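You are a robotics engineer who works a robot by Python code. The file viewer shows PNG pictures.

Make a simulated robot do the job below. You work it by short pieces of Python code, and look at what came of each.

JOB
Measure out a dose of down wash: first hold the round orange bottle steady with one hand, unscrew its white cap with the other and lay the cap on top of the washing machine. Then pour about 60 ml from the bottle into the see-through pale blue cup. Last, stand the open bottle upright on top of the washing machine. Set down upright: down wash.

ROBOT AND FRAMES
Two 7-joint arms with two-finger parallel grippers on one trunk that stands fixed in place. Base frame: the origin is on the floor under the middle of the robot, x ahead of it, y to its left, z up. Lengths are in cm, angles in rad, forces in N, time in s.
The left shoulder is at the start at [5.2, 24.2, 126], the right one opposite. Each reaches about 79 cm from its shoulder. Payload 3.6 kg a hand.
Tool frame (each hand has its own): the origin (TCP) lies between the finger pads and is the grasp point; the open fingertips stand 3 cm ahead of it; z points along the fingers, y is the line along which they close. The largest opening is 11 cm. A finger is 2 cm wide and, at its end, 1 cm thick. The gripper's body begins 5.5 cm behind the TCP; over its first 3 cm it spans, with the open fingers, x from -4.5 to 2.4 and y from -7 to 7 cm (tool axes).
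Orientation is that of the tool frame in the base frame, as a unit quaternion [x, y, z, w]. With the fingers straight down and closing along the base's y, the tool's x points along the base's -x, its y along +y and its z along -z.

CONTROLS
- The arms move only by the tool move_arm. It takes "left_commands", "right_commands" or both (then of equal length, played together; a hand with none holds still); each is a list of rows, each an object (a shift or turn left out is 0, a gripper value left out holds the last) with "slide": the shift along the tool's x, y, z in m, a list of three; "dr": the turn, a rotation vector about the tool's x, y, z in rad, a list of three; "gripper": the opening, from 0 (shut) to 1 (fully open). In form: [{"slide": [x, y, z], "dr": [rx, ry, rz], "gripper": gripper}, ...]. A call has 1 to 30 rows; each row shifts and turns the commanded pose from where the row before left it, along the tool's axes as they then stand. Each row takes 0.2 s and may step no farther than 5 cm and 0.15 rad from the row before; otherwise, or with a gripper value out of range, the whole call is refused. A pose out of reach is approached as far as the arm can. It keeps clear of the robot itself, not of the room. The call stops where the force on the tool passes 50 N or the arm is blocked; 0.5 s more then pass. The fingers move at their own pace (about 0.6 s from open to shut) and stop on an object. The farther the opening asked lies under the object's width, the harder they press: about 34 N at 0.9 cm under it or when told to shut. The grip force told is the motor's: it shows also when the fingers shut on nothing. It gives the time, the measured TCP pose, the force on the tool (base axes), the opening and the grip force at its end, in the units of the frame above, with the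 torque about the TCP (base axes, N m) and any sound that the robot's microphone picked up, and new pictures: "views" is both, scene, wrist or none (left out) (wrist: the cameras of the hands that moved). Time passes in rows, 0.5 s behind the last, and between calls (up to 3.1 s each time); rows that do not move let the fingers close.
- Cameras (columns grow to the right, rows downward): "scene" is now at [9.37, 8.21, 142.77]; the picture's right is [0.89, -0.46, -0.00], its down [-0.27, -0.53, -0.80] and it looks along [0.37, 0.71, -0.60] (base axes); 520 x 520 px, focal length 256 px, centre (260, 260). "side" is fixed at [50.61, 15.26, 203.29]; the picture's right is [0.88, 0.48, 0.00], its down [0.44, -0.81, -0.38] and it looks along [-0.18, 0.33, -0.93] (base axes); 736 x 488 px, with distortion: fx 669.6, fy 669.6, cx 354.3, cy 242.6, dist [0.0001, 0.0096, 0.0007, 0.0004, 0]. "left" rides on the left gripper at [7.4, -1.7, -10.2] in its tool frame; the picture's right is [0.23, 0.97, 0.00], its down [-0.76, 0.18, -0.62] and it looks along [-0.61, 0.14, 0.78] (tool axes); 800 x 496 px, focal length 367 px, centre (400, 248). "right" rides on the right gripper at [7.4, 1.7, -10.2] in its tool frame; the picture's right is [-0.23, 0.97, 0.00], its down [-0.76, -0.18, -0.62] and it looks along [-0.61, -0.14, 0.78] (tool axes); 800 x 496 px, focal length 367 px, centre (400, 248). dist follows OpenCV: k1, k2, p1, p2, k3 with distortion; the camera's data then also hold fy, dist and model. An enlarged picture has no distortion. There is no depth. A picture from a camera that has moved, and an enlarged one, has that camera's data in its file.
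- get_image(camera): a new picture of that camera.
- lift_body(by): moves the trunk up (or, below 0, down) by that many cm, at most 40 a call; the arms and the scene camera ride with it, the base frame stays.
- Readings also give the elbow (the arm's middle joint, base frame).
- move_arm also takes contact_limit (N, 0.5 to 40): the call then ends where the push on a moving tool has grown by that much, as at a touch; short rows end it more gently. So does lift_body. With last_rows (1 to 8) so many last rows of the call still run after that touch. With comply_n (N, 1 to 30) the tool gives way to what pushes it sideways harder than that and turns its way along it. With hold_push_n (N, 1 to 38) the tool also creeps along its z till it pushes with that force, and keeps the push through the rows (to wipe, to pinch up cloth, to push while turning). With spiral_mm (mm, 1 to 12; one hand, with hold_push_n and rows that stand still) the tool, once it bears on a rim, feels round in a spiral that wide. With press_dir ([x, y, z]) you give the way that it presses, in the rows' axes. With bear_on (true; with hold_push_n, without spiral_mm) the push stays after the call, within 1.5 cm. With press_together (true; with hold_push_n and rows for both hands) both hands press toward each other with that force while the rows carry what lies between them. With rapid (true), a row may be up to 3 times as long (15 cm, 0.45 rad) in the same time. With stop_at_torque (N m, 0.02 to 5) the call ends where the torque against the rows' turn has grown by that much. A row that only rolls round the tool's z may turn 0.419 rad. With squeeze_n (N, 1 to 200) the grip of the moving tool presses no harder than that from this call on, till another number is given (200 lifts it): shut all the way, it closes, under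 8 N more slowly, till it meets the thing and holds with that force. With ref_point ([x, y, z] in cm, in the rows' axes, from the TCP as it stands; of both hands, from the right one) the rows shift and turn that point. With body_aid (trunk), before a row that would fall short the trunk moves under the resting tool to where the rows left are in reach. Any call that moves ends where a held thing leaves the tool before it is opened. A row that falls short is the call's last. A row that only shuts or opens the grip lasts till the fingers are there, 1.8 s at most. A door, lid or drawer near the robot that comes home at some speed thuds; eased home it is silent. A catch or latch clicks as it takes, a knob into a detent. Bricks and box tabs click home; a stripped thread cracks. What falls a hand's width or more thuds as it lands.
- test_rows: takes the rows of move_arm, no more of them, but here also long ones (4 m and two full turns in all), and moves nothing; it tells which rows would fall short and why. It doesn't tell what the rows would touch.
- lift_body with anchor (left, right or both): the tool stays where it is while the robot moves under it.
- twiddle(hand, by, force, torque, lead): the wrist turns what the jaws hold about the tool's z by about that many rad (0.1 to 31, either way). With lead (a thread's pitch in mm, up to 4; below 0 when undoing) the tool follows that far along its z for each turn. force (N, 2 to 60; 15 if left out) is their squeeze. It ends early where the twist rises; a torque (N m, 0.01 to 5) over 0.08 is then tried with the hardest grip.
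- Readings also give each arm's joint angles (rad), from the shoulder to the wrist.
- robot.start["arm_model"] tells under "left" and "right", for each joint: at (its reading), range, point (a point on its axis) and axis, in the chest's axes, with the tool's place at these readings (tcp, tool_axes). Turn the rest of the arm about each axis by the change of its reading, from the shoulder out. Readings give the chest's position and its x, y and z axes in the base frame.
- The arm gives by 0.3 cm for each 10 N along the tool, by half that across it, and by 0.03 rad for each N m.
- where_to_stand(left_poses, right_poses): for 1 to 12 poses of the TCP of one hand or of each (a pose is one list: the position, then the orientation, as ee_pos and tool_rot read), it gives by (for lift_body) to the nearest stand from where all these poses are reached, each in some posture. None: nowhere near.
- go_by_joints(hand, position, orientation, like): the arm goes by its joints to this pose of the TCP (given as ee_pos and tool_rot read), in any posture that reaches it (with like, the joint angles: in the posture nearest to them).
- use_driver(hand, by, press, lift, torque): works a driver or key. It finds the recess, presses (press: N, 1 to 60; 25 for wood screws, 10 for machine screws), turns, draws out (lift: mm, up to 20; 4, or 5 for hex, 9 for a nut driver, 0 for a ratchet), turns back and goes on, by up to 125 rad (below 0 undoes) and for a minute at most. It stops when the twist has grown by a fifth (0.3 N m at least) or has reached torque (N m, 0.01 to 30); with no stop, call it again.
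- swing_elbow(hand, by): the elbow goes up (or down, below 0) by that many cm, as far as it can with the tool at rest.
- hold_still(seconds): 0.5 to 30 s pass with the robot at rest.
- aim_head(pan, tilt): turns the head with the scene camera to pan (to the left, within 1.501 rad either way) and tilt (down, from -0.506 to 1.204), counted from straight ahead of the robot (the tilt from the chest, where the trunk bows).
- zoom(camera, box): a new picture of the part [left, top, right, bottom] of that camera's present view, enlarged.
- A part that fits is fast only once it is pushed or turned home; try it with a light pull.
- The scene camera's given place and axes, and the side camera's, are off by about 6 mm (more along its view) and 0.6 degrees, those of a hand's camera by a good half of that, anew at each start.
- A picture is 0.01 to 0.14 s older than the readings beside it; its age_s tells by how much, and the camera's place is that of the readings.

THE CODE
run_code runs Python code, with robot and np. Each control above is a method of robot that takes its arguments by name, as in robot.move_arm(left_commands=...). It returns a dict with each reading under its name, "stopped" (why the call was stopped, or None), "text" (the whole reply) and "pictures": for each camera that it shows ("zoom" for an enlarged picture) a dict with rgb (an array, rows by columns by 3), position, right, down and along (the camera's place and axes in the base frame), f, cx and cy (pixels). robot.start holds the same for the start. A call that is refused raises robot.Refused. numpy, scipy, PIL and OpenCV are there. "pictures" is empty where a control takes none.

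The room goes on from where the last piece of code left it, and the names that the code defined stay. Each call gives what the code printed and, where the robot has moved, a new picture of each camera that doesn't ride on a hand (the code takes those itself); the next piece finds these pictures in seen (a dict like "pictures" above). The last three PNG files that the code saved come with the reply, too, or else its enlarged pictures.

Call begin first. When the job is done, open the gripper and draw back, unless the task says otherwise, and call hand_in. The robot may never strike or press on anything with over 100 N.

Request:
begin()

```text
The code runs in /workdir/runs/start0.
clock: 0.0
left_ee_pos: [39.62, 40.93, 128.74]
left_tool_rot: [0.001, 1.0, 0.0, 0.0]
left_ft_force: [-0.5, 0.3, 0.6]
left_torque: [-0.01, 0.02, -0.02]
left_width: 10.99
left_grip_force: 0.2
left_joint angles: [-0.11, 2.215, 0.396, 1.702, 2.861, -1.97, 0.99]
left_elbow: [11.67, 48.09, 144.92]
right_ee_pos: [41.0, 3.72, 122.12]
right_tool_rot: [0.0, 1.0, 0.001, -0.001]
right_ft_force: [-0.4, -0.5, -0.1]
right_torque: [-0.01, -0.03, 0.0]
right_width: 11.01
right_grip_force: 0.0
right_joint angles: [2.21, 0.082, -1.752, 1.504, -1.576, 1.803, -2.358]
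right_elbow: [32.29, -23.94, 142.04]
trunk travel left (down, up): [-37.5, 38.8]
chest position: [3.27, -0.08, 126.17]
chest axes: [[0.996, -0.0002, -0.0893], [0.0002, 1.0, -0.0002], [0.0893, 0.0002, 0.996]]
head pan, tilt: [1.098, 0.641]
at 0 s; pictures: scene, side
```

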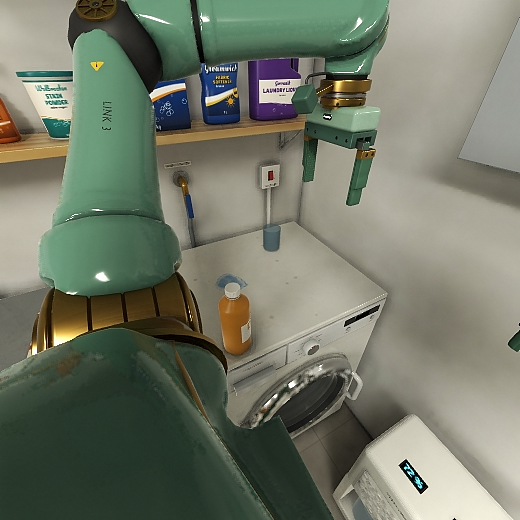

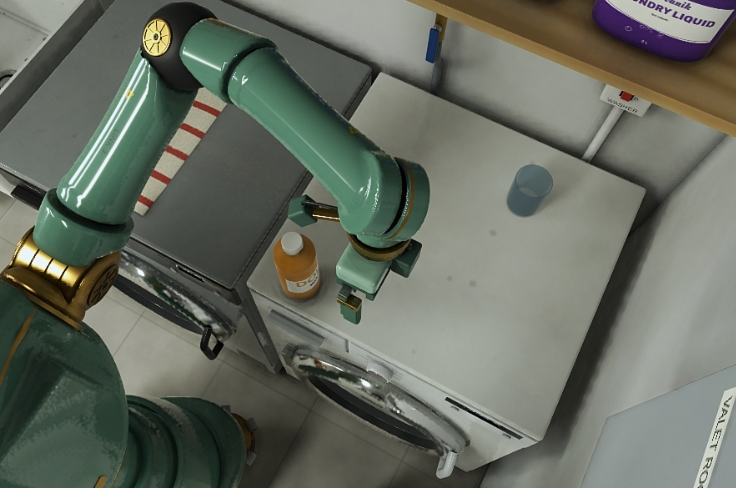

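```python
import json, time
for k,v in robot.start.items():
    if k=='pictures':
        for c,p in v.items():
            print(c,{kk:(vv if kk!='rgb' else vv.shape) for kk,vv in p.items()})
    else: print(k,v)
r1=robot.zoom(camera='side',box=[240,210,360,320])
r2=robot.zoom(camera='side',box=[470,140,590,240])
r3=robot.zoom(camera='scene',box=[180,260,290,370])
print(r1['text'])
```

```text
stopped None
text clock: 0.0
left_ee_pos: [39.62, 40.93, 128.74]
left_tool_rot: [0.001, 1.0, 0.0, 0.0]
left_ft_force: [-0.5, 0.3, 0.6]
left_torque: [-0.01, 0.02, -0.02]
left_width: 10.99
left_grip_force: 0.2
left_joint angles: [-0.11, 2.215, 0.396, 1.702, 2.861, -1.97, 0.99]
left_elbow: [11.67, 48.09, 144.92]
right_ee_pos: [41.0, 3.72, 122.12]
right_tool_rot: [0.0, 1.0, 0.001, -0.001]
right_ft_force: [-0.4, -0.5, -0.1]
right_torque: [-0.01, -0.03, 0.0]
right_width: 11.01
right_grip_force: 0.0
right_joint angles: [2.21, 0.082, -1.752, 1.504, -1.576, 1.803, -2.358]
right_elbow: [32.29, -23.94, 142.04]
trunk travel left (down, up): [-37.5, 38.8]
chest position: [3.27, -0.08, 126.17]
chest axes: [[0.996, -0.0002, -0.0893], [0.0002, 1.0, -0.0002], [0.0893, 0.0002, 0.996]]
head pan, tilt: [1.098, 0.641]
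clock 0.0
left_ee_pos [39.62, 40.93, 128.74]
left_tool_rot [0.001, 1.0, 0.0, 0.0]
left_ft_force [-0.5, 0.3, 0.6]
left_torque [-0.01, 0.02, -0.02]
left_width 10.99
left_grip_force 0.2
left_joint angles [-0.11, 2.215, 0.396, 1.702, 2.861, -1.97, 0.99]
left_elbow [11.67, 48.09, 144.92]
right_ee_pos [41.0, 3.72, 122.12]
right_tool_rot [0.0, 1.0, 0.001, -0.001]
right_ft_force [-0.4, -0.5, -0.1]
right_torque [-0.01, -0.03, 0.0]
right_width 11.01
right_grip_force 0.0
right_joint angles [2.21, 0.082, -1.752, 1.504, -1.576, 1.803, -2.358]
right_elbow [32.29, -23.94, 142.04]
trunk travel left (down, up) [-37.5, 38.8]
chest position [3.27, -0.08, 126.17]
chest axes [[0.996, -0.0002, -0.0893], [0.0002, 1.0, -0.0002], [0.0893, 0.0002, 0.996]]
head pan, tilt [1.098, 0.641]
scene {'position': array([  9.37,   8.21, 142.77]), 'right': array([ 8.902e-01, -4.556e-01, -3.000e-04]), 'down': array([-0.2723, -0.5317, -0.802 ]), 'along': array([ 0.3652,  0.714 , -0.5974]), 'f': 256.3, 'cx': 260.0, 'cy': 260.0, 'age_s': 0.113, 'rgb': (520, 520, 3)}
right {'position': array([ 33.47,   5.64, 132.37]), 'right': array([ 2.284e-01,  9.736e-01, -3.000e-04]), 'down': array([ 0.7621, -0.1786,  0.6223]), 'along': array([ 0.6059, -0.1423, -0.7827]), 'f': 367.2, 'cx': 400.0, 'cy': 248.0, 'age_s': 0.098, 'rgb': (496, 800, 3)}
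left {'position': array([ 32.2 ,  39.34, 138.77]), 'right': array([-0.2271,  0.9739,  0.0014]), 'down': array([0.7619, 0.1767, 0.6231]), 'along': array([ 0.6066,  0.1426, -0.7821]), 'f': 367.2, 'cx': 400.0, 'cy': 248.0, 'age_s': 0.104, 'rgb': (496, 800, 3)}
side {'position': array([ 50.61,  15.26, 203.29]), 'right': array([0.8785, 0.4778, 0.    ]), 'down': array([ 0.442 , -0.8127, -0.3796]), 'along': array([-0.1814,  0.3334, -0.9252]), 'f': 669.6, 'cx': 354.3, 'cy': 242.6, 'fy': 669.6, 'dist': array([0.0001, 0.0096, 0.0007, 0.0004, 0.    ]), 'model': 'radial', 'age_s': 0.089, 'rgb': (488, 736, 3)}
arm_model {'left': {'at': [-0.10978, 2.215, 0.39689, 1.70239, 2.8599, -1.97083, 0.98925], 'range': [[-1.15192, 2.96706], [-0.40143, 2.56563], [-2.56563, 2.56563], [0.03491, 2.51327], [-2.86234, 2.86234], [-2.86234, 2.86234], [-3.00197, 3.00197]], 'point': [[1.94, 17.34, 0.03], [1.94, 24.15, 0.03], [2.56, 31.63, 5.62], [6.76, 48.41, 19.26], [15.92, 47.55, 22.23], [34.2, 40.99, 24.7], [34.7, 40.99, 19.23]], 'axis': [[0.0, -1.0, -0.0002], [0.994, 0.0, -0.1091], [-0.0655, -0.7995, -0.5971], [0.3037, 0.554, -0.7751], [-0.9337, 0.335, -0.1264], [-0.7653, -0.4767, 0.4326], [-0.0903, -0.0006, 0.9959]], 'slides': [False, False, False, False, False, False, False], 'tcp': [35.92, 41.0, 5.78], 'tool_axes': [[-0.9959, -0.0009, -0.0903], [-0.001, 1.0, 0.0005], [0.0903, 0.0006, -0.9959]]}, 'right': {'at': [2.21028, 0.08151, -1.75301, 1.5036, -1.57656, 1.80362, -2.35742], 'range': [[-1.15192, 2.96706], [-0.40143, 2.56563], [-2.56563, 2.56563], [0.03491, 2.51327], [-2.86234, 2.86234], [-2.86234, 2.86234], [-3.00197, 3.00197]], 'point': [[1.94, -17.39, 0.02], [1.94, -24.2, 0.02], [9.43, -24.96, 5.59], [27.39, -23.88, 18.3], [31.76, -15.35, 19.53], [36.18, 3.7, 18.41], [36.67, 3.7, 12.93]], 'axis':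 [[0.0, -1.0, -0.0002], [0.5972, 0.0002, -0.8021], [0.7994, -0.0816, 0.5952], [-0.5755, 0.1804, 0.7977], [0.2257, 0.9725, -0.0571], [-0.5649, 0.613, -0.5524], [0.0888, 0.0002, -0.9961]], 'slides': [False, False, False, False, False, False, False], 'tcp': [37.87, 3.7, -0.52], 'tool_axes': [[-0.9961, -0.0003, -0.0888], [-0.0003, 1.0, 0.0001], [0.0888, 0.0002, -0.9961]]}}
4.42 times; it has an f, cx and cy of its own
at 0 s; pictures: 002_zoom.png, 003_zoom.png, 004_zoom.png
```

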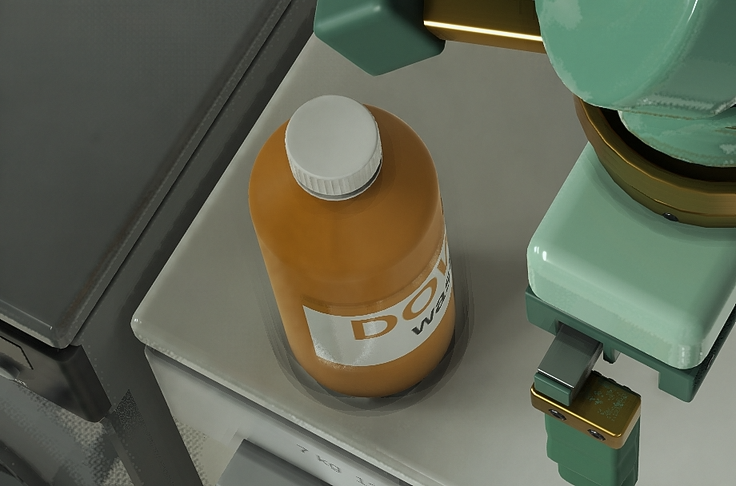

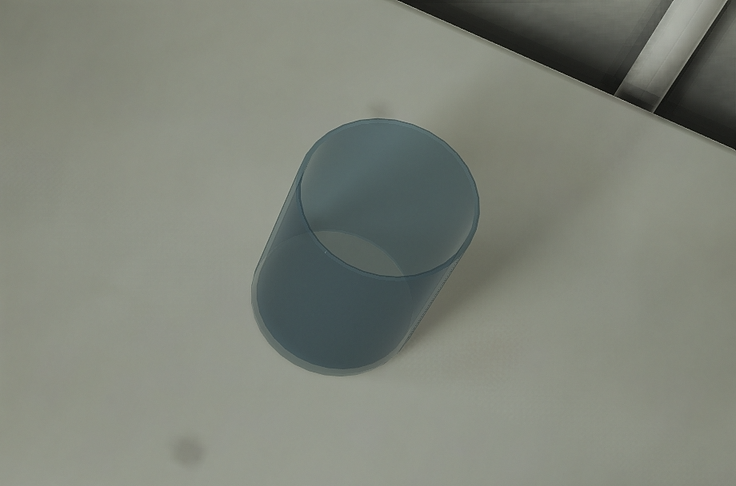

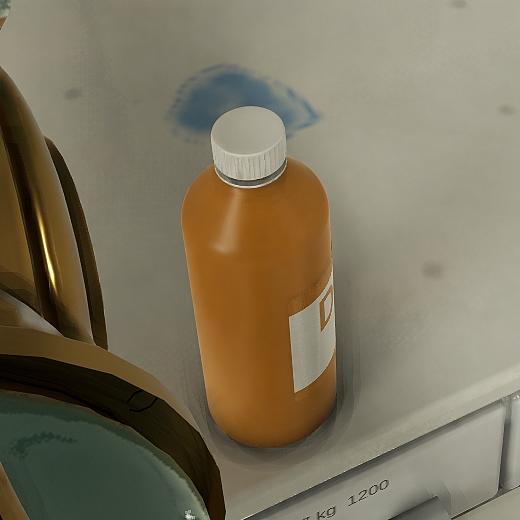

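```python
from scipy.spatial.transform import Rotation as Rot
from PIL import Image, ImageDraw
import cv2
np.set_printoptions(precision=3,suppress=True,linewidth=160)
def ray(p,u,v):
    x=(u-p['cx'])/p['f']; y=(v-p['cy'])/p.get('fy',p['f'])
    d=np.array(p['along'])+x*np.array(p['right'])+y*np.array(p['down'])
    return np.array(p['position'],float), d/np.linalg.norm(d)
def proj(p,P):
    d=np.array(P,float)-np.array(p['position'])
    z=d@p['along']
    return np.stack([p['cx']+p['f']*(d@p['right'])/z, p['cy']+p.get('fy',p['f'])*(d@p['down'])/z],-1)
def tri(*rs):
    A=np.zeros((3,3));b=np.zeros(3)
    for o,d in rs:
        M=np.eye(3)-np.outer(d,d);A+=M;b+=M@o
    P=np.linalg.solve(A,b)
    return P,[round(float(np.linalg.norm(np.cross(P-o,d))),2) for o,d in rs]
def onz(p,u,v,z):
    o,d=ray(p,u,v); return o+d*(z-o[2])/d[2]
def save(p,name):
    Image.fromarray(np.asarray(p['rgb'] if isinstance(p,dict) else p).astype(np.uint8)).save(name)
zs1=r1['pictures']['zoom'];zs2=r2['pictures']['zoom'];zc1=r3['pictures']['zoom']
print('cap top',tri(ray(zs1,332,137),ray(zc1,248,130)))
S0=robot.start['pictures']
print('corner FR',tri(ray(S0['side'],542,440),ray(S0['scene'],387,294)))
print('corner BR',tri(ray(S0['side'],646,189),ray(S0['scene'],294,222)))
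r4=robot.zoom(camera='scene',box=[240,205,305,270]); zc2=r4['pictures']['zoom']
save(zc2,'a.png');save(S0['left'],'b.png');save(S0['right'],'c.png')
```

```text
cap top (array([ 22.515,  46.127, 105.801]), [0.26, 0.26])
corner FR (array([72.631, 41.813, 85.086]), [0.63, 0.63])
corner BR (array([72.244, 95.529, 85.409]), [0.39, 0.39])
at 0 s; pictures: a.png, b.png, c.png
```

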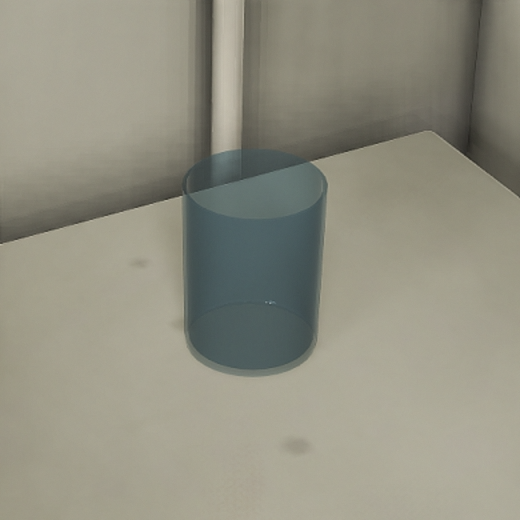

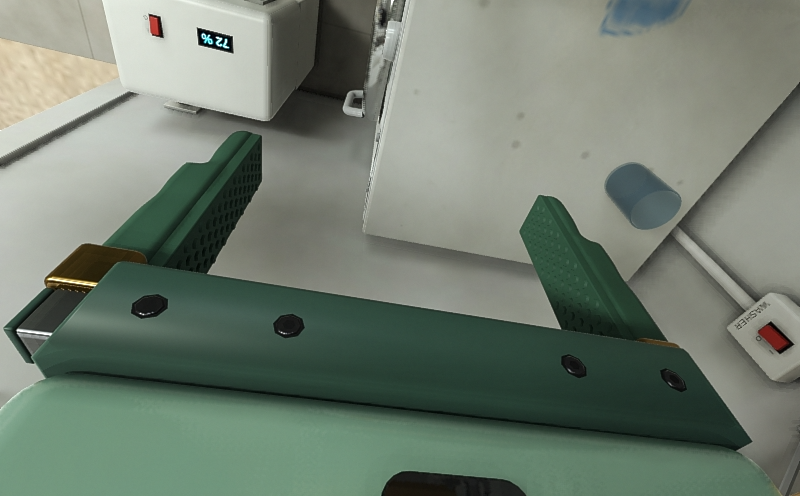

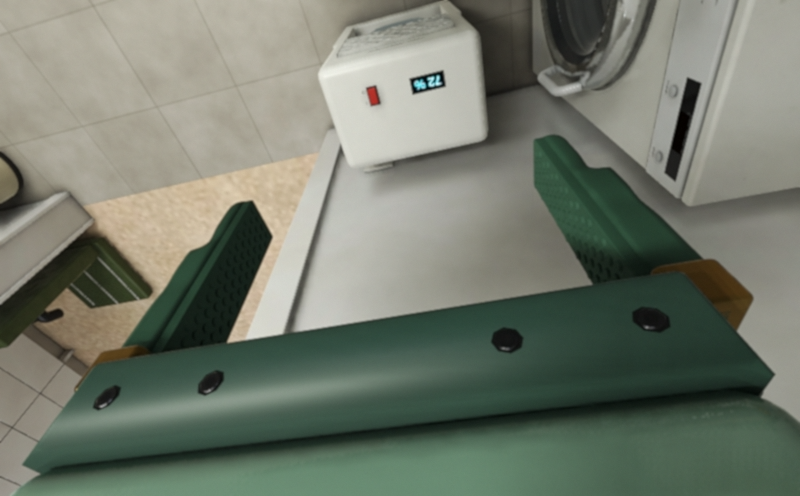

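```python
L0=S0['left']
print('cup rim',tri(ray(zs2,390,198),ray(zc2,255,183),ray(L0,656,209)))
print('cup base',tri(ray(zs2,334,303),ray(zc2,252,340)))
cr,_=tri(ray(zs2,390,198),ray(zc2,255,183))
print('cup diam', 146/zc2['f']*((cr-zc2['position'])@zc2['along']), 180/zs2['f']*((cr-zs2['position'])@zs2['along']))
ct,_=tri(ray(zs1,332,137),ray(zc1,248,130))
print('cap diam', 75/zc1['f']*((ct-zc1['position'])@zc1['along']), 94/zs1['f']*((ct-zs1['position'])@zs1['along']))
sh=ct-[0,0,7]
print('bottle diam', 150/zc1['f']*((sh-zc1['position'])@zc1['along']), 193/zs1['f']*((sh-zs1['position'])@zs1['along']))
for n,(u,v) in dict(FL=(247,283),BL=(381,72),BR=(646,189),FR=(542,440)).items():
    print(n,onz(S0['side'],u,v,85.2))
print('switch',tri(ray(S0['side'],627,95),ray(S0['scene'],270,176),ray(L0,775,340)))
print('shelf front', [onz(S0['side'],u,v,z) for (u,v) in [(410,0),(736,135)] for z in (125,130,135)])
print('shelf front', [onz(S0['scene'],u,v,z) for (u,v) in [(0,150),(300,120)] for z in (120,125,130)])
def draw_circles(p,items,name):
    im=Image.fromarray(p['rgb'].astype(np.uint8));d=ImageDraw.Draw(im)
    for c,r in items:
        t=np.linspace(0,2*np.pi,60)
        P=np.array(c)+r*np.stack([np.cos(t),np.sin(t),0*t],1)
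        q=proj(p,P)
        for a in q: d.ellipse([a[0]-.7,a[1]-.7,a[0]+.7,a[1]+.7],fill=(255,0,0))
    im.save(name)
draw_circles(zc1,[(ct,1.7),(ct-[0,0,2],1.7),([ct[0],ct[1],99],3.7),([ct[0],ct[1],85.2],3.7)],'a.png')
draw_circles(zs1,[(ct,1.7),(ct-[0,0,2],1.7),([ct[0],ct[1],99],3.7),([ct[0],ct[1],85.2],3.7)],'b.png')
```

```text
cup rim (array([51.858, 81.221, 94.598]), [0.58, 0.34, 0.48])
cup base (array([52.077, 80.939, 85.991]), [0.39, 0.39])
cup diam 6.856732729652077 6.750076652105146
cap diam 3.3403722642434728 3.351188203412759
bottle diam 7.1985076320775345 7.302681746794627
FL [13.803 41.142 85.2  ]
BL [13.695 95.011 85.2  ]
BR [72.507 95.314 85.2  ]
FR [72.832 41.193 85.2  ]
switch (array([ 58.957,  95.156, 109.056]), [0.76, 0.66, 0.18])
shelf front [array([ 23.926,  81.615, 125.   ]), array([ 25.63 ,  77.377, 130.   ]), array([ 27.335,  73.139, 135.   ]), array([ 73.109,  81.969, 125.   ]), array([ 71.672,  77.708, 130.   ]), array([ 70.235,  73.448, 135.   ])]
shelf front [array([-28.535, 134.659, 120.   ]), array([-20.212, 106.892, 125.   ]), array([-11.888,  79.126, 130.   ]), array([102.651, 141.562, 120.   ]), array([ 82.168, 112.28 , 125.   ]), array([ 61.684,  82.997, 130.   ])]
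at 0 s; pictures: a.png, b.png
```

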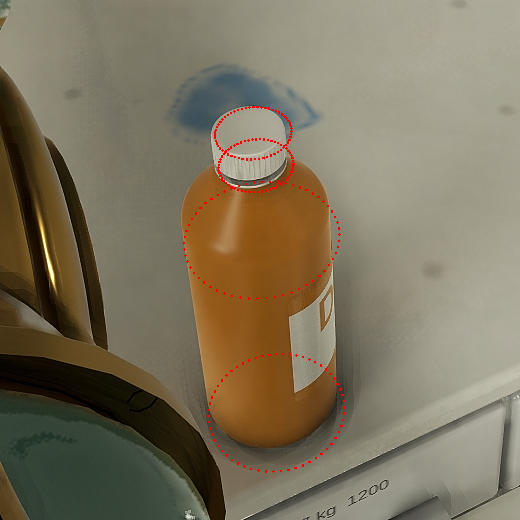

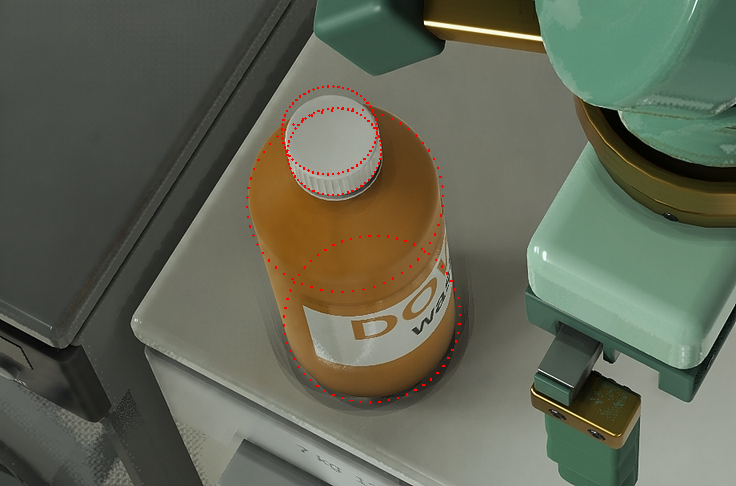

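```python
r=robot.aim_head(pan=0.3,tilt=0.7); save(r['pictures']['scene'],'a.png'); P_a=r['pictures']['scene']
r=robot.aim_head(pan=0.7,tilt=0.2); save(r['pictures']['scene'],'b.png'); P_b=r['pictures']['scene']
r=robot.aim_head(pan=1.098,tilt=0.641)
for i in range(3):
    r=robot.hold_still(seconds=5); print(r['left_ft_force'],r['right_ft_force'],r['left_torque'],r['right_torque'])
print(r['text'])
def Rfrom(z,x):
    z=np.array(z,float);z/=np.linalg.norm(z);x=np.array(x,float);x=x-z*(x@z);x/=np.linalg.norm(x)
    return np.stack([x,np.cross(z,x),z],1)
def pose(p,R): return [float(a) for a in p]+[float(a) for a in Rot.from_matrix(R).as_quat()]
B=np.array([22.4,46.3])
for az in (60,70,80,90):
    a=np.radians(az)
    Rr=Rfrom([np.cos(a),np.sin(a),0],[0,0,1])
    w=robot.where_to_stand(right_poses=[pose([*B,92],Rr)])
    print(az,w['text'])
```

```text
[-0.2, 0.2, 1.5] [0.0, 0.4, -0.3] [0.01, 0.0, 0.01] [0.0, 0.02, -0.01]
[-0.2, 0.2, -0.2] [-0.6, -0.5, 0.0] [-0.01, -0.03, 0.0] [-0.01, -0.02, -0.01]
[0.0, -0.5, -0.7] [0.3, 0.6, 0.2] [-0.01, 0.01, 0.02] [0.01, -0.03, -0.01]
clock: 19.1
left_ee_pos: [39.65, 40.93, 128.73]
left_tool_rot: [0.001, 1.0, 0.0, 0.0]
left_ft_force: [0.0, -0.5, -0.7]
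left_mean force: [-0.01, 0.13, -0.05]
left_torque: [-0.01, 0.01, 0.02]
left_width: 10.99
left_grip_force: 0.0
left_joint angles: [-0.112, 2.217, 0.398, 1.702, 2.861, -1.97, 0.988]
left_elbow: [11.67, 48.09, 144.92]
right_ee_pos: [41.01, 3.72, 122.13]
right_tool_rot: [0.0, 1.0, 0.001, -0.001]
right_ft_force: [0.3, 0.6, 0.2]
right_mean force: [0.03, 0.05, -0.03]
right_torque: [0.01, -0.03, -0.01]
right_width: 11.01
right_grip_force: 0.0
right_joint angles: [2.211, 0.082, -1.754, 1.503, -1.576, 1.805, -2.358]
right_elbow: [32.39, -23.76, 141.7]
trunk travel left (down, up): [-37.5, 38.8]
chest position: [3.27, -0.07, 126.17]
chest axes: [[0.996, 0.0, -0.0893], [0.0, 1.0, -0.0002], [0.0893, 0.0002, 0.996]]
head pan, tilt: [1.1, 0.639]
60 by: None
70 by: None
80 by: None
90 by: None
at 19 s; pictures: scene, side, a.png, b.png
```

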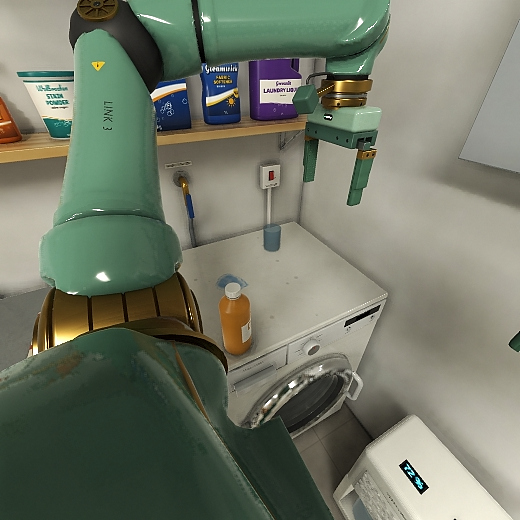

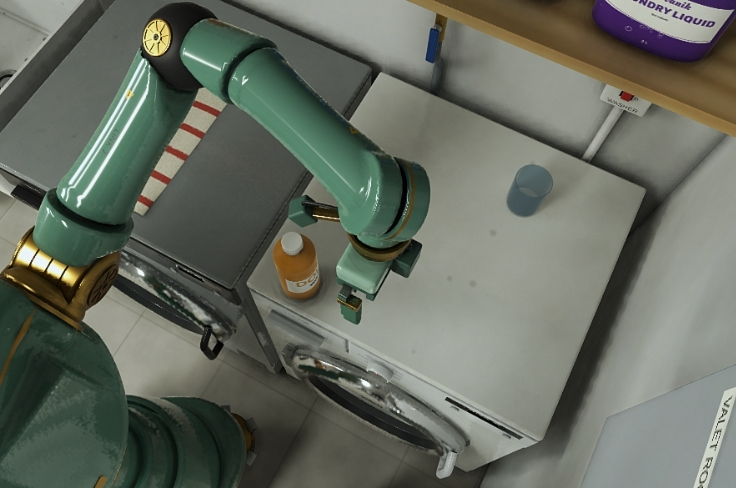

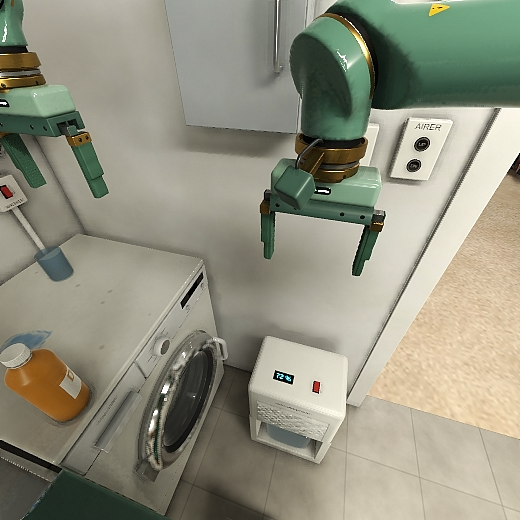

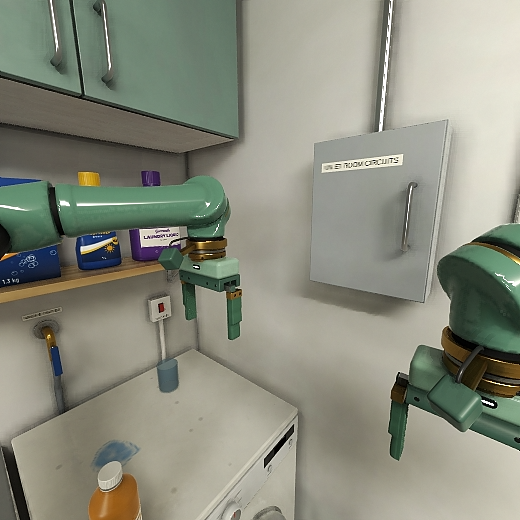

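```python
def dirv(az,el=0):
    a=np.radians(az);e=np.radians(el);return np.array([np.cos(a)*np.cos(e),np.sin(a)*np.cos(e),np.sin(e)])
def wts(**k):
    w=robot.where_to_stand(**k); return w.get('by')
t=time.time()
print('right body grip at B')
for el in (0,-15,-30):
  for up in (1,-1):
    print(el,up,[(az,wts(right_poses=[pose([*B,94],Rfrom(dirv(az,el),[0,0,up]))])) for az in (75,90,105,120)])
print('left body grip at B')
for el in (0,-15,-30):
    print(el,[(az,wts(left_poses=[pose([*B,94],Rfrom(dirv(az,el),[0,0,1]))])) for az in (-30,0,20,45,70,90,120)])
print(time.time()-t)
```

```text
right body grip at B
0 1 [(75, None), (90, None), (105, None), (120, None)]
0 -1 [(75, None), (90, None), (105, None), (120, None)]
-15 1 [(75, None), (90, None), (105, None), (120, None)]
-15 -1 [(75, None), (90, None), (105, None), (120, None)]
-30 1 [(75, None), (90, None), (105, None), (120, None)]
-30 -1 [(75, None), (90, None), (105, None), (120, None)]
left body grip at B
0 [(-30, 0.0), (0, 0.0), (20, 0.0), (45, 0.0), (70, 0.0), (90, 0.0), (120, 0.0)]
-15 [(-30, 0.0), (0, 0.0), (20, 0.0), (45, 0.0), (70, 0.0), (90, 0.0), (120, 0.0)]
-30 [(-30, 0.0), (0, 0.0), (20, 0.0), (45, 0.0), (70, 0.0), (90, 0.0), (120, 0.0)]
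6.875908851623535
at 19 s; pictures: scene, side
```

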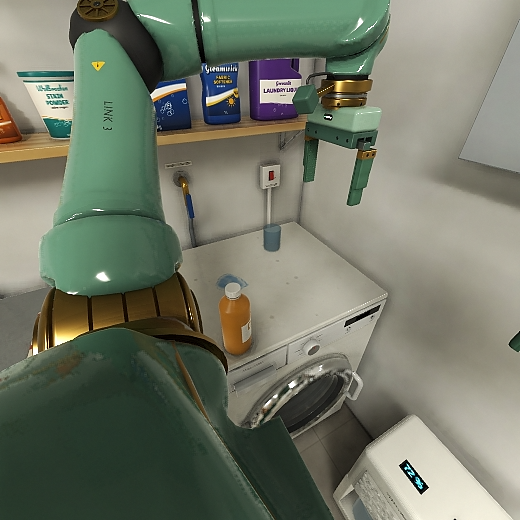

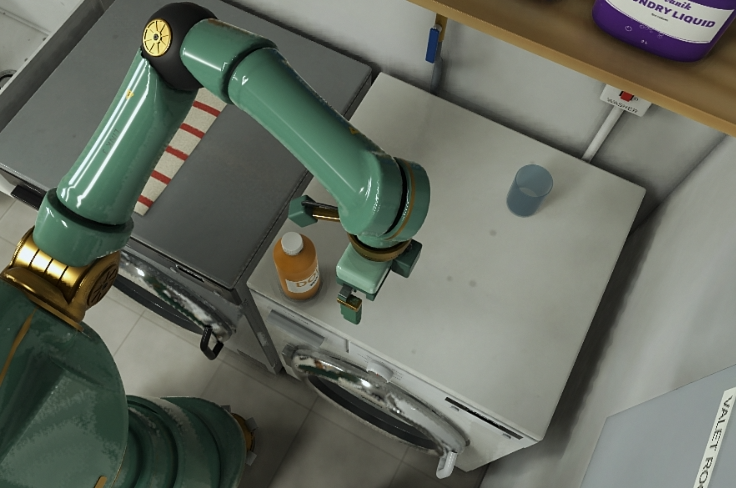

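```python
t=time.time()
for P in ([25,44,87],[32,44,87],[40,44,87]):
  for el in (-15,-30,-45,-60):
    print(P,el,[(az,up,wts(right_poses=[pose(P,Rfrom(dirv(az,el),[0,0,up]))])) for az in (60,80,100) for up in (1,)])
for P in ([25,44,105],[32,44,105],[40,44,105]):
  for el in (0,-30,-60):
    print(P,el,[(az,up,wts(right_poses=[pose(P,Rfrom(dirv(az,el),[0,0,up]))])) for az in (60,80,100) for up in (1,)])
print(time.time()-t)
```

```text
[25, 44, 87] -15 [(60, 1, None), (80, 1, None), (100, 1, None)]
[25, 44, 87] -30 [(60, 1, None), (80, 1, None), (100, 1, None)]
[25, 44, 87] -45 [(60, 1, None), (80, 1, None), (100, 1, None)]
[25, 44, 87] -60 [(60, 1, None), (80, 1, None), (100, 1, None)]
[32, 44, 87] -15 [(60, 1, None), (80, 1, None), (100, 1, None)]
[32, 44, 87] -30 [(60, 1, None), (80, 1, None), (100, 1, None)]
[32, 44, 87] -45 [(60, 1, None), (80, 1, None), (100, 1, None)]
[32, 44, 87] -60 [(60, 1, None), (80, 1, None), (100, 1, None)]
[40, 44, 87] -15 [(60, 1, None), (80, 1, None), (100, 1, None)]
[40, 44, 87] -30 [(60, 1, None), (80, 1, None), (100, 1, None)]
[40, 44, 87] -45 [(60, 1, None), (80, 1, None), (100, 1, None)]
[40, 44, 87] -60 [(60, 1, None), (80, 1, None), (100, 1, None)]
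[25, 44, 105] 0 [(60, 1, None), (80, 1, None), (100, 1, None)]
[25, 44, 105] -30 [(60, 1, None), (80, 1, None), (100, 1, None)]
[25, 44, 105] -60 [(60, 1, None), (80, 1, None), (100, 1, None)]
[32, 44, 105] 0 [(60, 1, None), (80, 1, None), (100, 1, None)]
[32, 44, 105] -30 [(60, 1, None), (80, 1, None), (100, 1, None)]
[32, 44, 105] -60 [(60, 1, None), (80, 1, None), (100, 1, None)]
[40, 44, 105] 0 [(60, 1, None), (80, 1, None), (100, 1, None)]
[40, 44, 105] -30 [(60, 1, None), (80, 1, None), (100, 1, None)]
[40, 44, 105] -60 [(60, 1, None), (80, 1, None), (100, 1, None)]
9.3296537399292
at 19 s; pictures: scene, side
```

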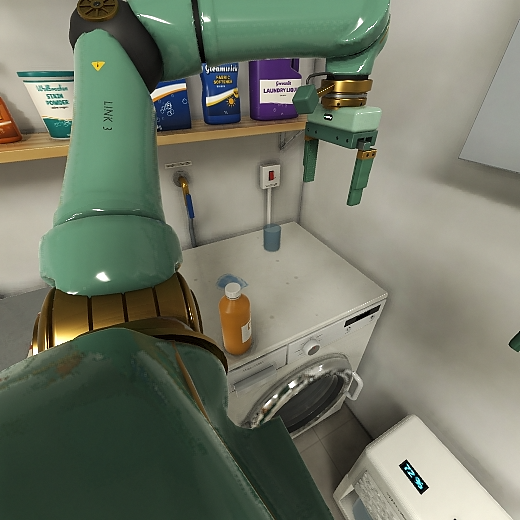

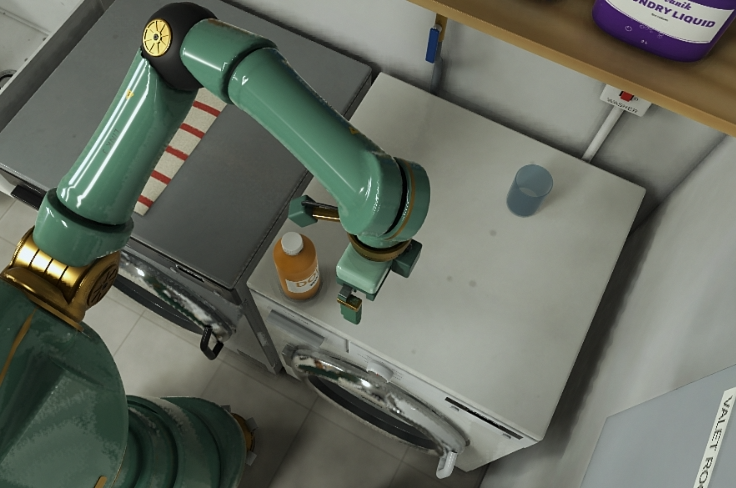

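```python
AM=robot.start['arm_model']
ST={'r':r}
def upd(res):
    if 'left_ee_pos' in res: ST['r']=res
    return res
def cur(h):
    q=ST['r']; return np.array(q[h+'_ee_pos'],float), Rot.from_quat(q[h+'_tool_rot']).as_matrix()
def fk(h,q,chest=None):
    m=AM[h];Rm=np.eye(3);t=np.zeros(3);pts=[]
    for i in range(7):
        p=np.array(m['point'][i]);a=np.array(m['axis'][i]);a=a/np.linalg.norm(a)
        pts.append(Rm@p+t)
        Ri=Rot.from_rotvec(a*(q[i]-m['at'][i])).as_matrix()
        t=t+Rm@(p-Ri@p);Rm=Rm@Ri
    tcp=Rm@np.array(m['tcp'])+t;Rt=Rm@np.array(m['tool_axes']).T
    if chest is None: chest=(np.array(ST['r']['chest position']),np.array(ST['r']['chest axes']).T)
    cp,cR=chest
    return cR@tcp+cp,cR@Rt,np.array([cR@p+cp for p in pts])
print(fk('left',r['left_joint angles'])[0],fk('right',r['right_joint angles'])[0])
def rows_from(p0,R0,poses,grip=None):
    rows=[]
    for p,R in poses:
        row={'slide':[float(a) for a in R0.T@(p-p0)/100],'dr':[float(a) for a in Rot.from_matrix(R0.T@R).as_rotvec()]}
        if grip is not None: row['gripper']=float(grip)
        rows.append(row);p0,R0=p,R
    return rows
def interp(p0,R0,p1,R1,v=2.5,w=0.1,n=None):
    p1=np.array(p1,float);rv=Rot.from_matrix(R0.T@R1).as_rotvec()
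    if n is None: n=int(max(2,np.ceil(1.45*np.linalg.norm(p1-p0)/v),np.ceil(1.45*np.linalg.norm(rv)/w)))
    s=np.arange(1,n+1)/n; s=0.15*s+0.85*(3*s**2-2*s**3)
    return [(p0+(p1-p0)*k,R0@Rot.from_rotvec(rv*k).as_matrix()) for k in s]
def brief(res=None):
    res=res or ST['r']
    for h in ('left','right'):
        R=Rot.from_quat(res[h+'_tool_rot']).as_matrix()
        print(h,res[h+'_ee_pos'],'z',R[:,2],'x',R[:,0],'F',res.get(h+'_mean force',res[h+'_ft_force']),'T',res[h+'_torque'],'w',res[h+'_width'],'g',res[h+'_grip_force'])
        print('    q',res[h+'_joint angles'],'elb',res[h+'_elbow'])
    print('  stopped:',res['stopped'],'| chest',res['chest position'],'|',res['text'].split('head pan')[-1].split('\n',1)[-1] if '\n' in res['text'].split('head pan')[-1] else '')
def play(h,poses,grip=None,**kw):
    p0,R0=cur(h);rows=rows_from(p0,R0,poses,grip);res=None
    for i in range(0,len(rows),30):
        res=upd(robot.move_arm(**{h+'_commands':rows[i:i+30]},**kw))
        if res['stopped']: print('STOPPED',res['stopped']);break
    return res
def goto(h,p,R=None,v=2.5,w=0.1,grip=None,n=None,**kw):
    p0,R0=cur(h)
    if R is None:R=R0
    res=play(h,interp(p0,R0,p,R,v,w,n),grip,**kw)
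    p1,R1=cur(h);e=np.linalg.norm(p1-p);ea=Rot.from_matrix(R1.T@R).magnitude()
    if e>0.4 or ea>0.03: print('OFF by',round(e,2),round(ea,3))
    return res
def test(h,poses):
    p0,R0=cur(h)
    return robot.test_rows(**{h+'_commands':rows_from(p0,R0,[(np.array(p,float),R) for p,R in poses])})['text']
def down(azx): return Rfrom([0,0,-1],dirv(azx))
def side(az,el=0): return Rfrom(dirv(az,el),[0,0,1])
for azx in (180,150,120,90,210,240):
    print(azx,test('left',[([*B,118],down(azx)),([*B,107],down(azx)),([*B,118],down(azx)),([38,10,116],down(azx))]))
for az in (60,75,90):
    print('right',az,test('right',[([38,-10,110],side(az,-45)),([38,-5,98],side(az)),([38,10,98],side(az))]))
```

```text
[ 39.59   40.866 128.703] [ 40.96    3.582 122.285]
180 left hand would fall short: row 4 (row 4: the arm would meet the other arm; short by 3.1 cm and 0.0 rad; the last pose is in reach with the trunk moved by -10.0 cm; with body_aid the robot looks for a place from which the rows are in reach)
150 left hand would fall short: row 4 (row 4: the arm would meet the other arm; short by 2.7 cm and 0.0 rad; the last pose is in reach with the trunk moved by -10.0 cm; with body_aid the robot looks for a place from which the rows are in reach)
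120 left hand would fall short: row 4 (row 4: the arm would meet the other arm; short by 2.7 cm and 0.0 rad; the last pose is in reach with the trunk moved by -10.0 cm; with body_aid the robot looks for a place from which the rows are in reach)
90 left hand would fall short: row 4 (row 4: the arm would meet the other arm; short by 2.7 cm and 0.0 rad; the last pose is in reach with the trunk moved by -10.0 cm; with body_aid the robot looks for a place from which the rows are in reach)
210 left hand would fall short: row 4 (row 4: the arm would meet the other arm; short by 3.1 cm and 0.0 rad; the last pose is in reach with the trunk moved by -15.0 cm; with body_aid the robot looks for a place from which the rows are in reach)
240 left hand would fall short: row 4 (row 4: the arm would meet the other arm; short by 2.6 cm and 0.0 rad; the last pose is in reach with the trunk moved by -20.0 cm; with body_aid the robot looks for a place from which the rows are in reach)
right 60 every row is in reach
right 75 every row is in reach
right 90 every row is in reach
at 19 s; pictures: scene, side
```

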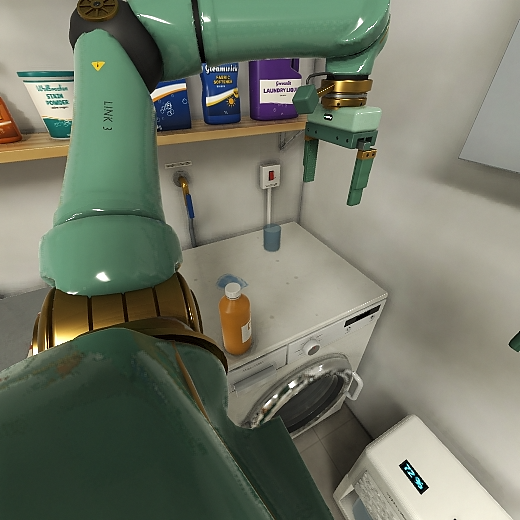

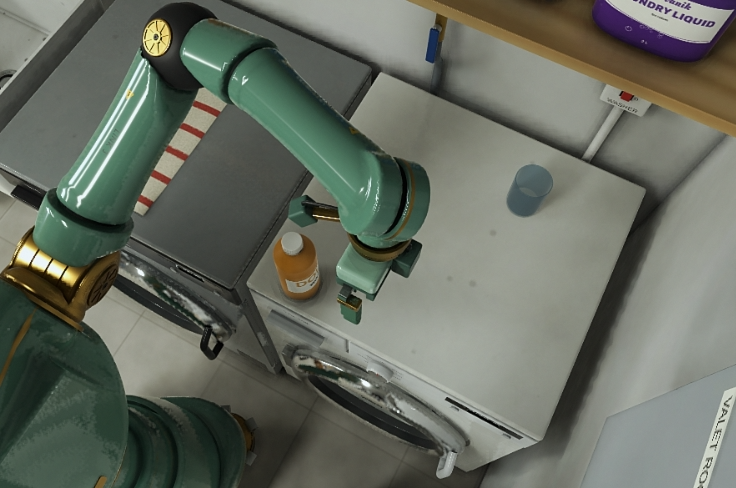

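```python
goto('right',np.array([38,-10,110.]),side(75,-45),v=3,w=0.12)
goto('right',np.array([36,-8,100.]),side(75),v=3,w=0.12)
brief()
res=goto('left',np.array([B[0]+3,B[1],118.]),down(180),v=3)
brief()
PL1=robot.get_image(camera='left')['pictures']['left'];save(PL1,'a.png')
PR1=robot.get_image(camera='right')['pictures']['right'];save(PR1,'b.png')
```

```text
left [39.63, 40.92, 128.74] z [ 0.  0. -1.] x [-1.     0.002  0.   ] F [-0.6, -0.2, -0.8] T [-0.01, 0.03, 0.03] w 10.99 g 0.1
    q [-0.105, 2.22, 0.396, 1.696, 2.869, -1.977, 0.99] elb [11.7, 48.22, 144.18]
right [36.07, -8.28, 100.2] z [ 0.259  0.966 -0.003] x [0.001 0.003 1.   ] F [0.2, -0.6, 0.3] T [0.0, 0.01, -0.03] w 11.01 g 0.1
    q [0.281, 0.885, -0.806, 2.042, -0.799, 0.524, -1.902] elb [11.05, -46.96, 105.21]
  stopped: None | chest [3.33, -0.06, 125.85] | 
left [25.43, 46.22, 117.72] z [ 0.002 -0.    -1.   ] x [-1.     0.002 -0.002] F [0.3, 0.3, -0.2] T [-0.02, -0.01, 0.0] w 10.99 g 0.1
    q [0.998, 2.018, -0.705, 2.222, 2.574, -1.955, 0.969] elb [-2.85, 53.08, 134.9]
right [36.18, -8.03, 100.29] z [ 0.255  0.967 -0.003] x [0.001 0.003 1.   ] F [-0.2, 0.1, -0.6] T [0.02, -0.01, 0.0] w 11.01 g 0.0
    q [0.279, 0.881, -0.808, 2.037, -0.799, 0.525, -1.908] elb [11.2, -46.81, 105.26]
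  stopped: None | chest [3.18, 0.1, 126.02] |
at 30 s; pictures: scene, side, a.png, b.png
```

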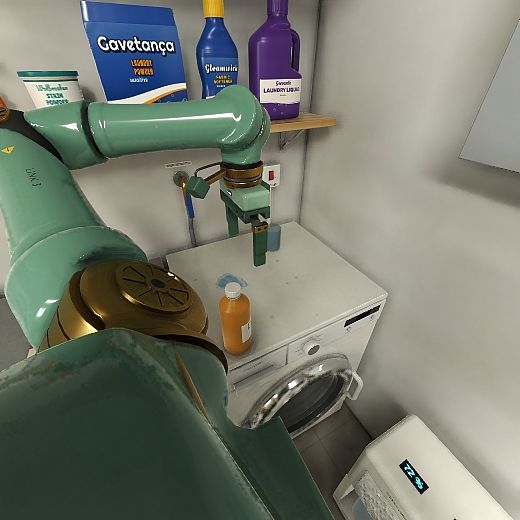

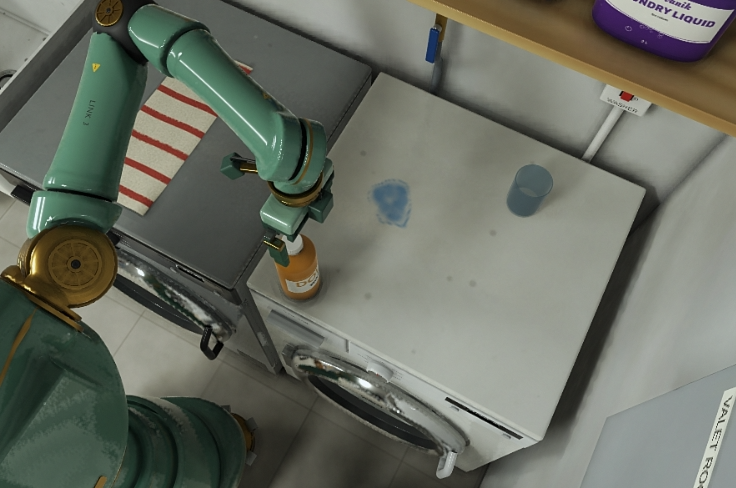

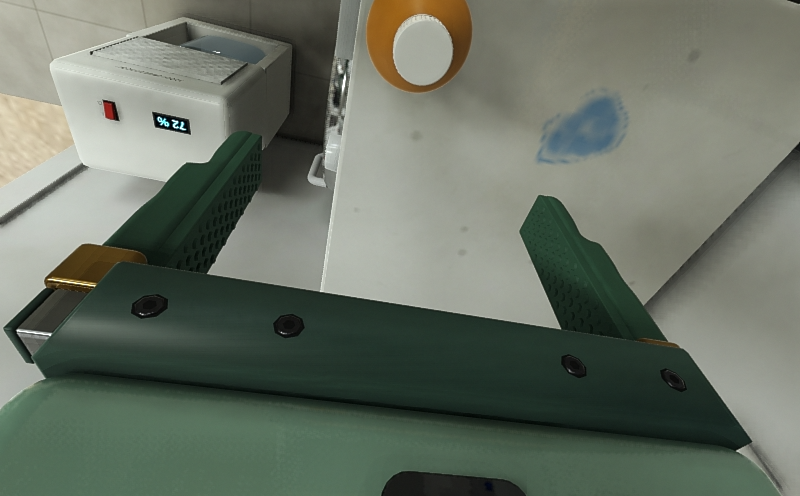

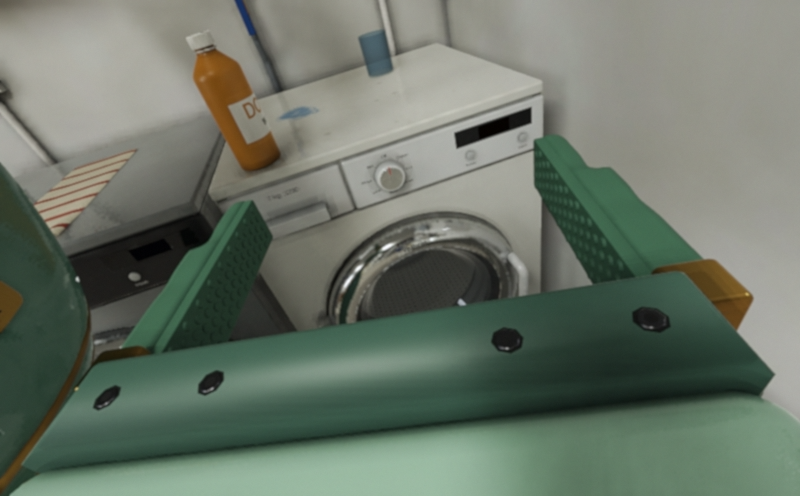

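```python
def zoom(cam,box): return robot.zoom(camera=cam,box=[int(round(a)) for a in box])['pictures']['zoom']
ZR1=zoom('right',[120,20,360,180]);save(ZR1,'a.png')
ZL1=zoom('left',[340,0,510,106]);save(ZL1,'b.png')
goto('left',np.array([B[0]-6,B[1],114.]),down(180),v=3)
PL2=robot.get_image(camera='left')['pictures']['left']
c=proj(PL2,[*B,105.5]);print(c)
ZL2=zoom('left',[c[0]-100,c[1]-72,c[0]+100,c[1]+52]);save(ZL2,'c.png')
brief()
```

```text
[377.384 226.406]
left [16.5, 46.49, 114.16] z [ 0.002 -0.    -1.   ] x [-1.     0.002 -0.002] F [-0.9, -0.8, 0.2] T [-0.01, -0.01, -0.02] w 10.99 g 0.1
    q [1.29, 2.323, -1.091, 2.447, 2.456, -1.819, 0.745] elb [-12.49, 48.56, 134.22]
right [36.21, -8.02, 100.28] z [ 0.256  0.967 -0.002] x [0.    0.002 1.   ] F [0.2, 0.0, -0.2] T [0.01, -0.01, 0.01] w 11.01 g 0.0
    q [0.279, 0.88, -0.808, 2.037, -0.799, 0.527, -1.908] elb [11.2, -46.81, 105.26]
  stopped: None | chest [3.21, 0.1, 126.03] |
at 31 s; pictures: scene, side, a.png, b.png, c.png
```

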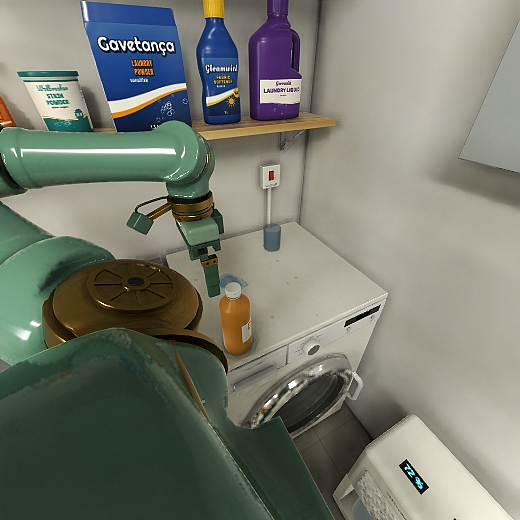

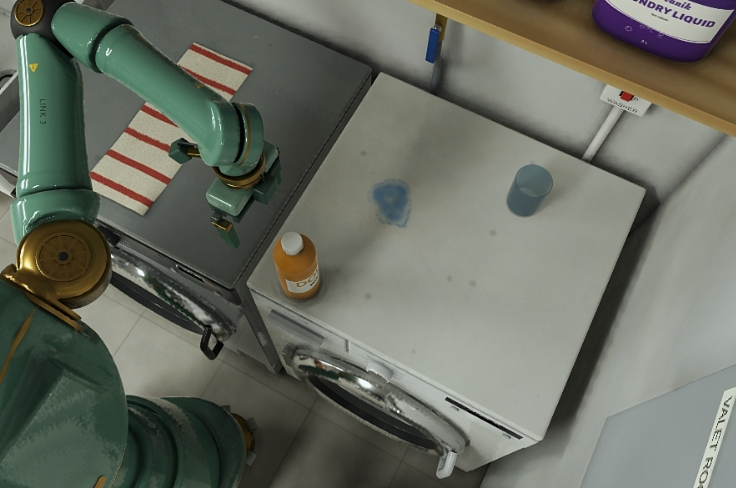

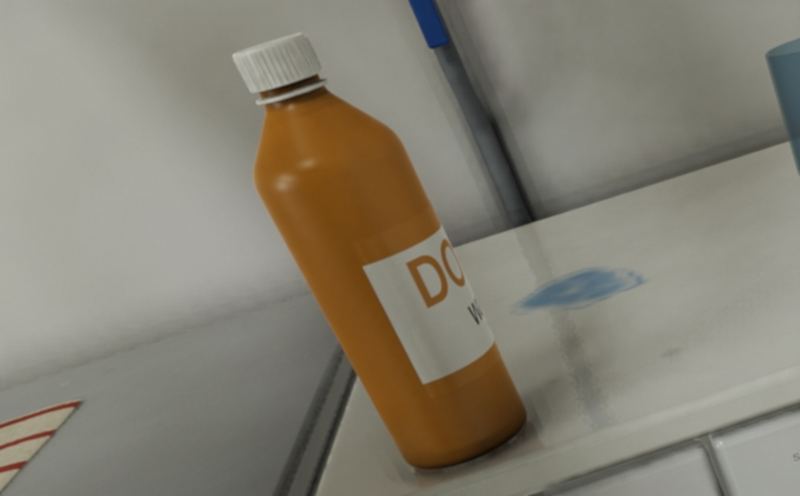

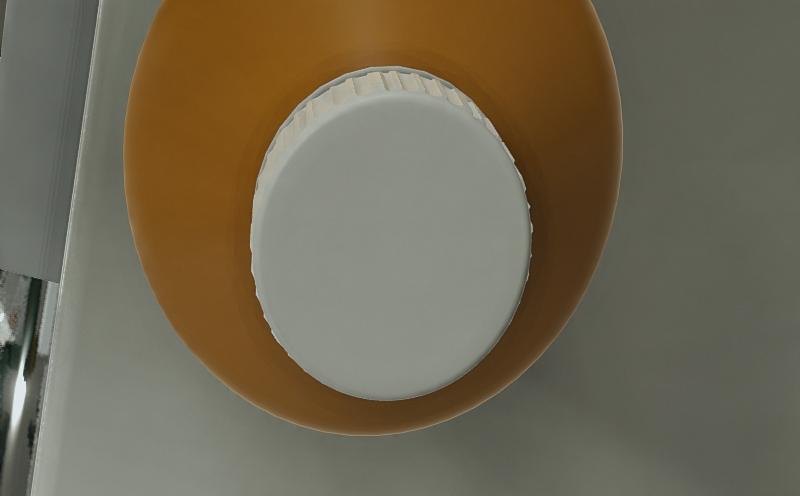

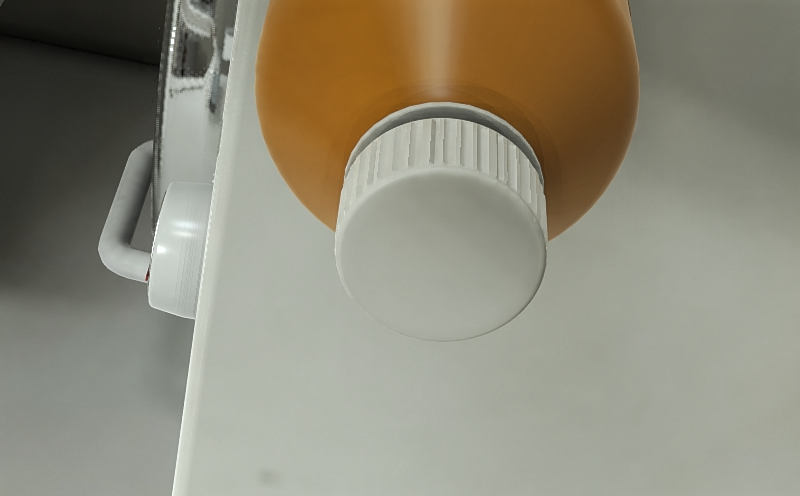

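```python
a1=ray(ZL1,392,245);a2=ray(ZL2,441,252);a3=ray(ZR1,268,45)
print(tri(a1,a2),tri(a1,a2,a3))
CT,_=tri(a1,a2,a3)
# profile from right camera: intersect rays with vertical plane through the axis facing the camera
def prof(p,pts,axis):
    n=np.array([*(axis[:2]-p['position'][:2]),0]);n/=np.linalg.norm(n);t=np.array([n[1],-n[0],0])
    for name,(u,v) in pts.items():
        o,d=ray(p,u,v);P=o+d*((axis-o)@n)/(d@n);print(name,'lat %.2f z %.2f'%((P-axis)@t,P[2]))
prof(ZR1,dict(captopL=(233,56),captopR=(303,34),capbotL=(250,91),capbotR=(321,67),ringL=(256,102),ringR=(326,81),neckL=(266,108),neckR=(324,88),shL=(255,183),shR=(397,133),baseL=(405,460),baseR=(527,415)),CT)
draw_circles(ZL2,[(CT,1.65),(CT-[0,0,1.7],1.7),(CT-[0,0,6],3.55)],'a.png')
draw_circles(ZL1,[(CT,1.65),(CT-[0,0,1.7],1.7),(CT-[0,0,6],3.55)],'b.png')
```

```text
(array([ 22.029,  46.838, 104.805]), [0.0, 0.0]) (array([ 21.798,  46.778, 105.415]), [0.13, 0.14, 0.06])
captopL lat -1.60 z 105.47
captopR lat 1.61 z 105.48
capbotL lat -1.65 z 104.03
capbotR lat 1.69 z 104.08
ringL lat -1.64 z 103.57
ringR lat 1.62 z 103.51
neckL lat -1.37 z 103.23
neckR lat 1.39 z 103.27
shL lat -3.42 z 100.54
shR lat 3.58 z 100.62
baseL lat -3.51 z 85.85
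baseR lat 3.55 z 85.62
at 31 s; pictures: a.png, b.png
```

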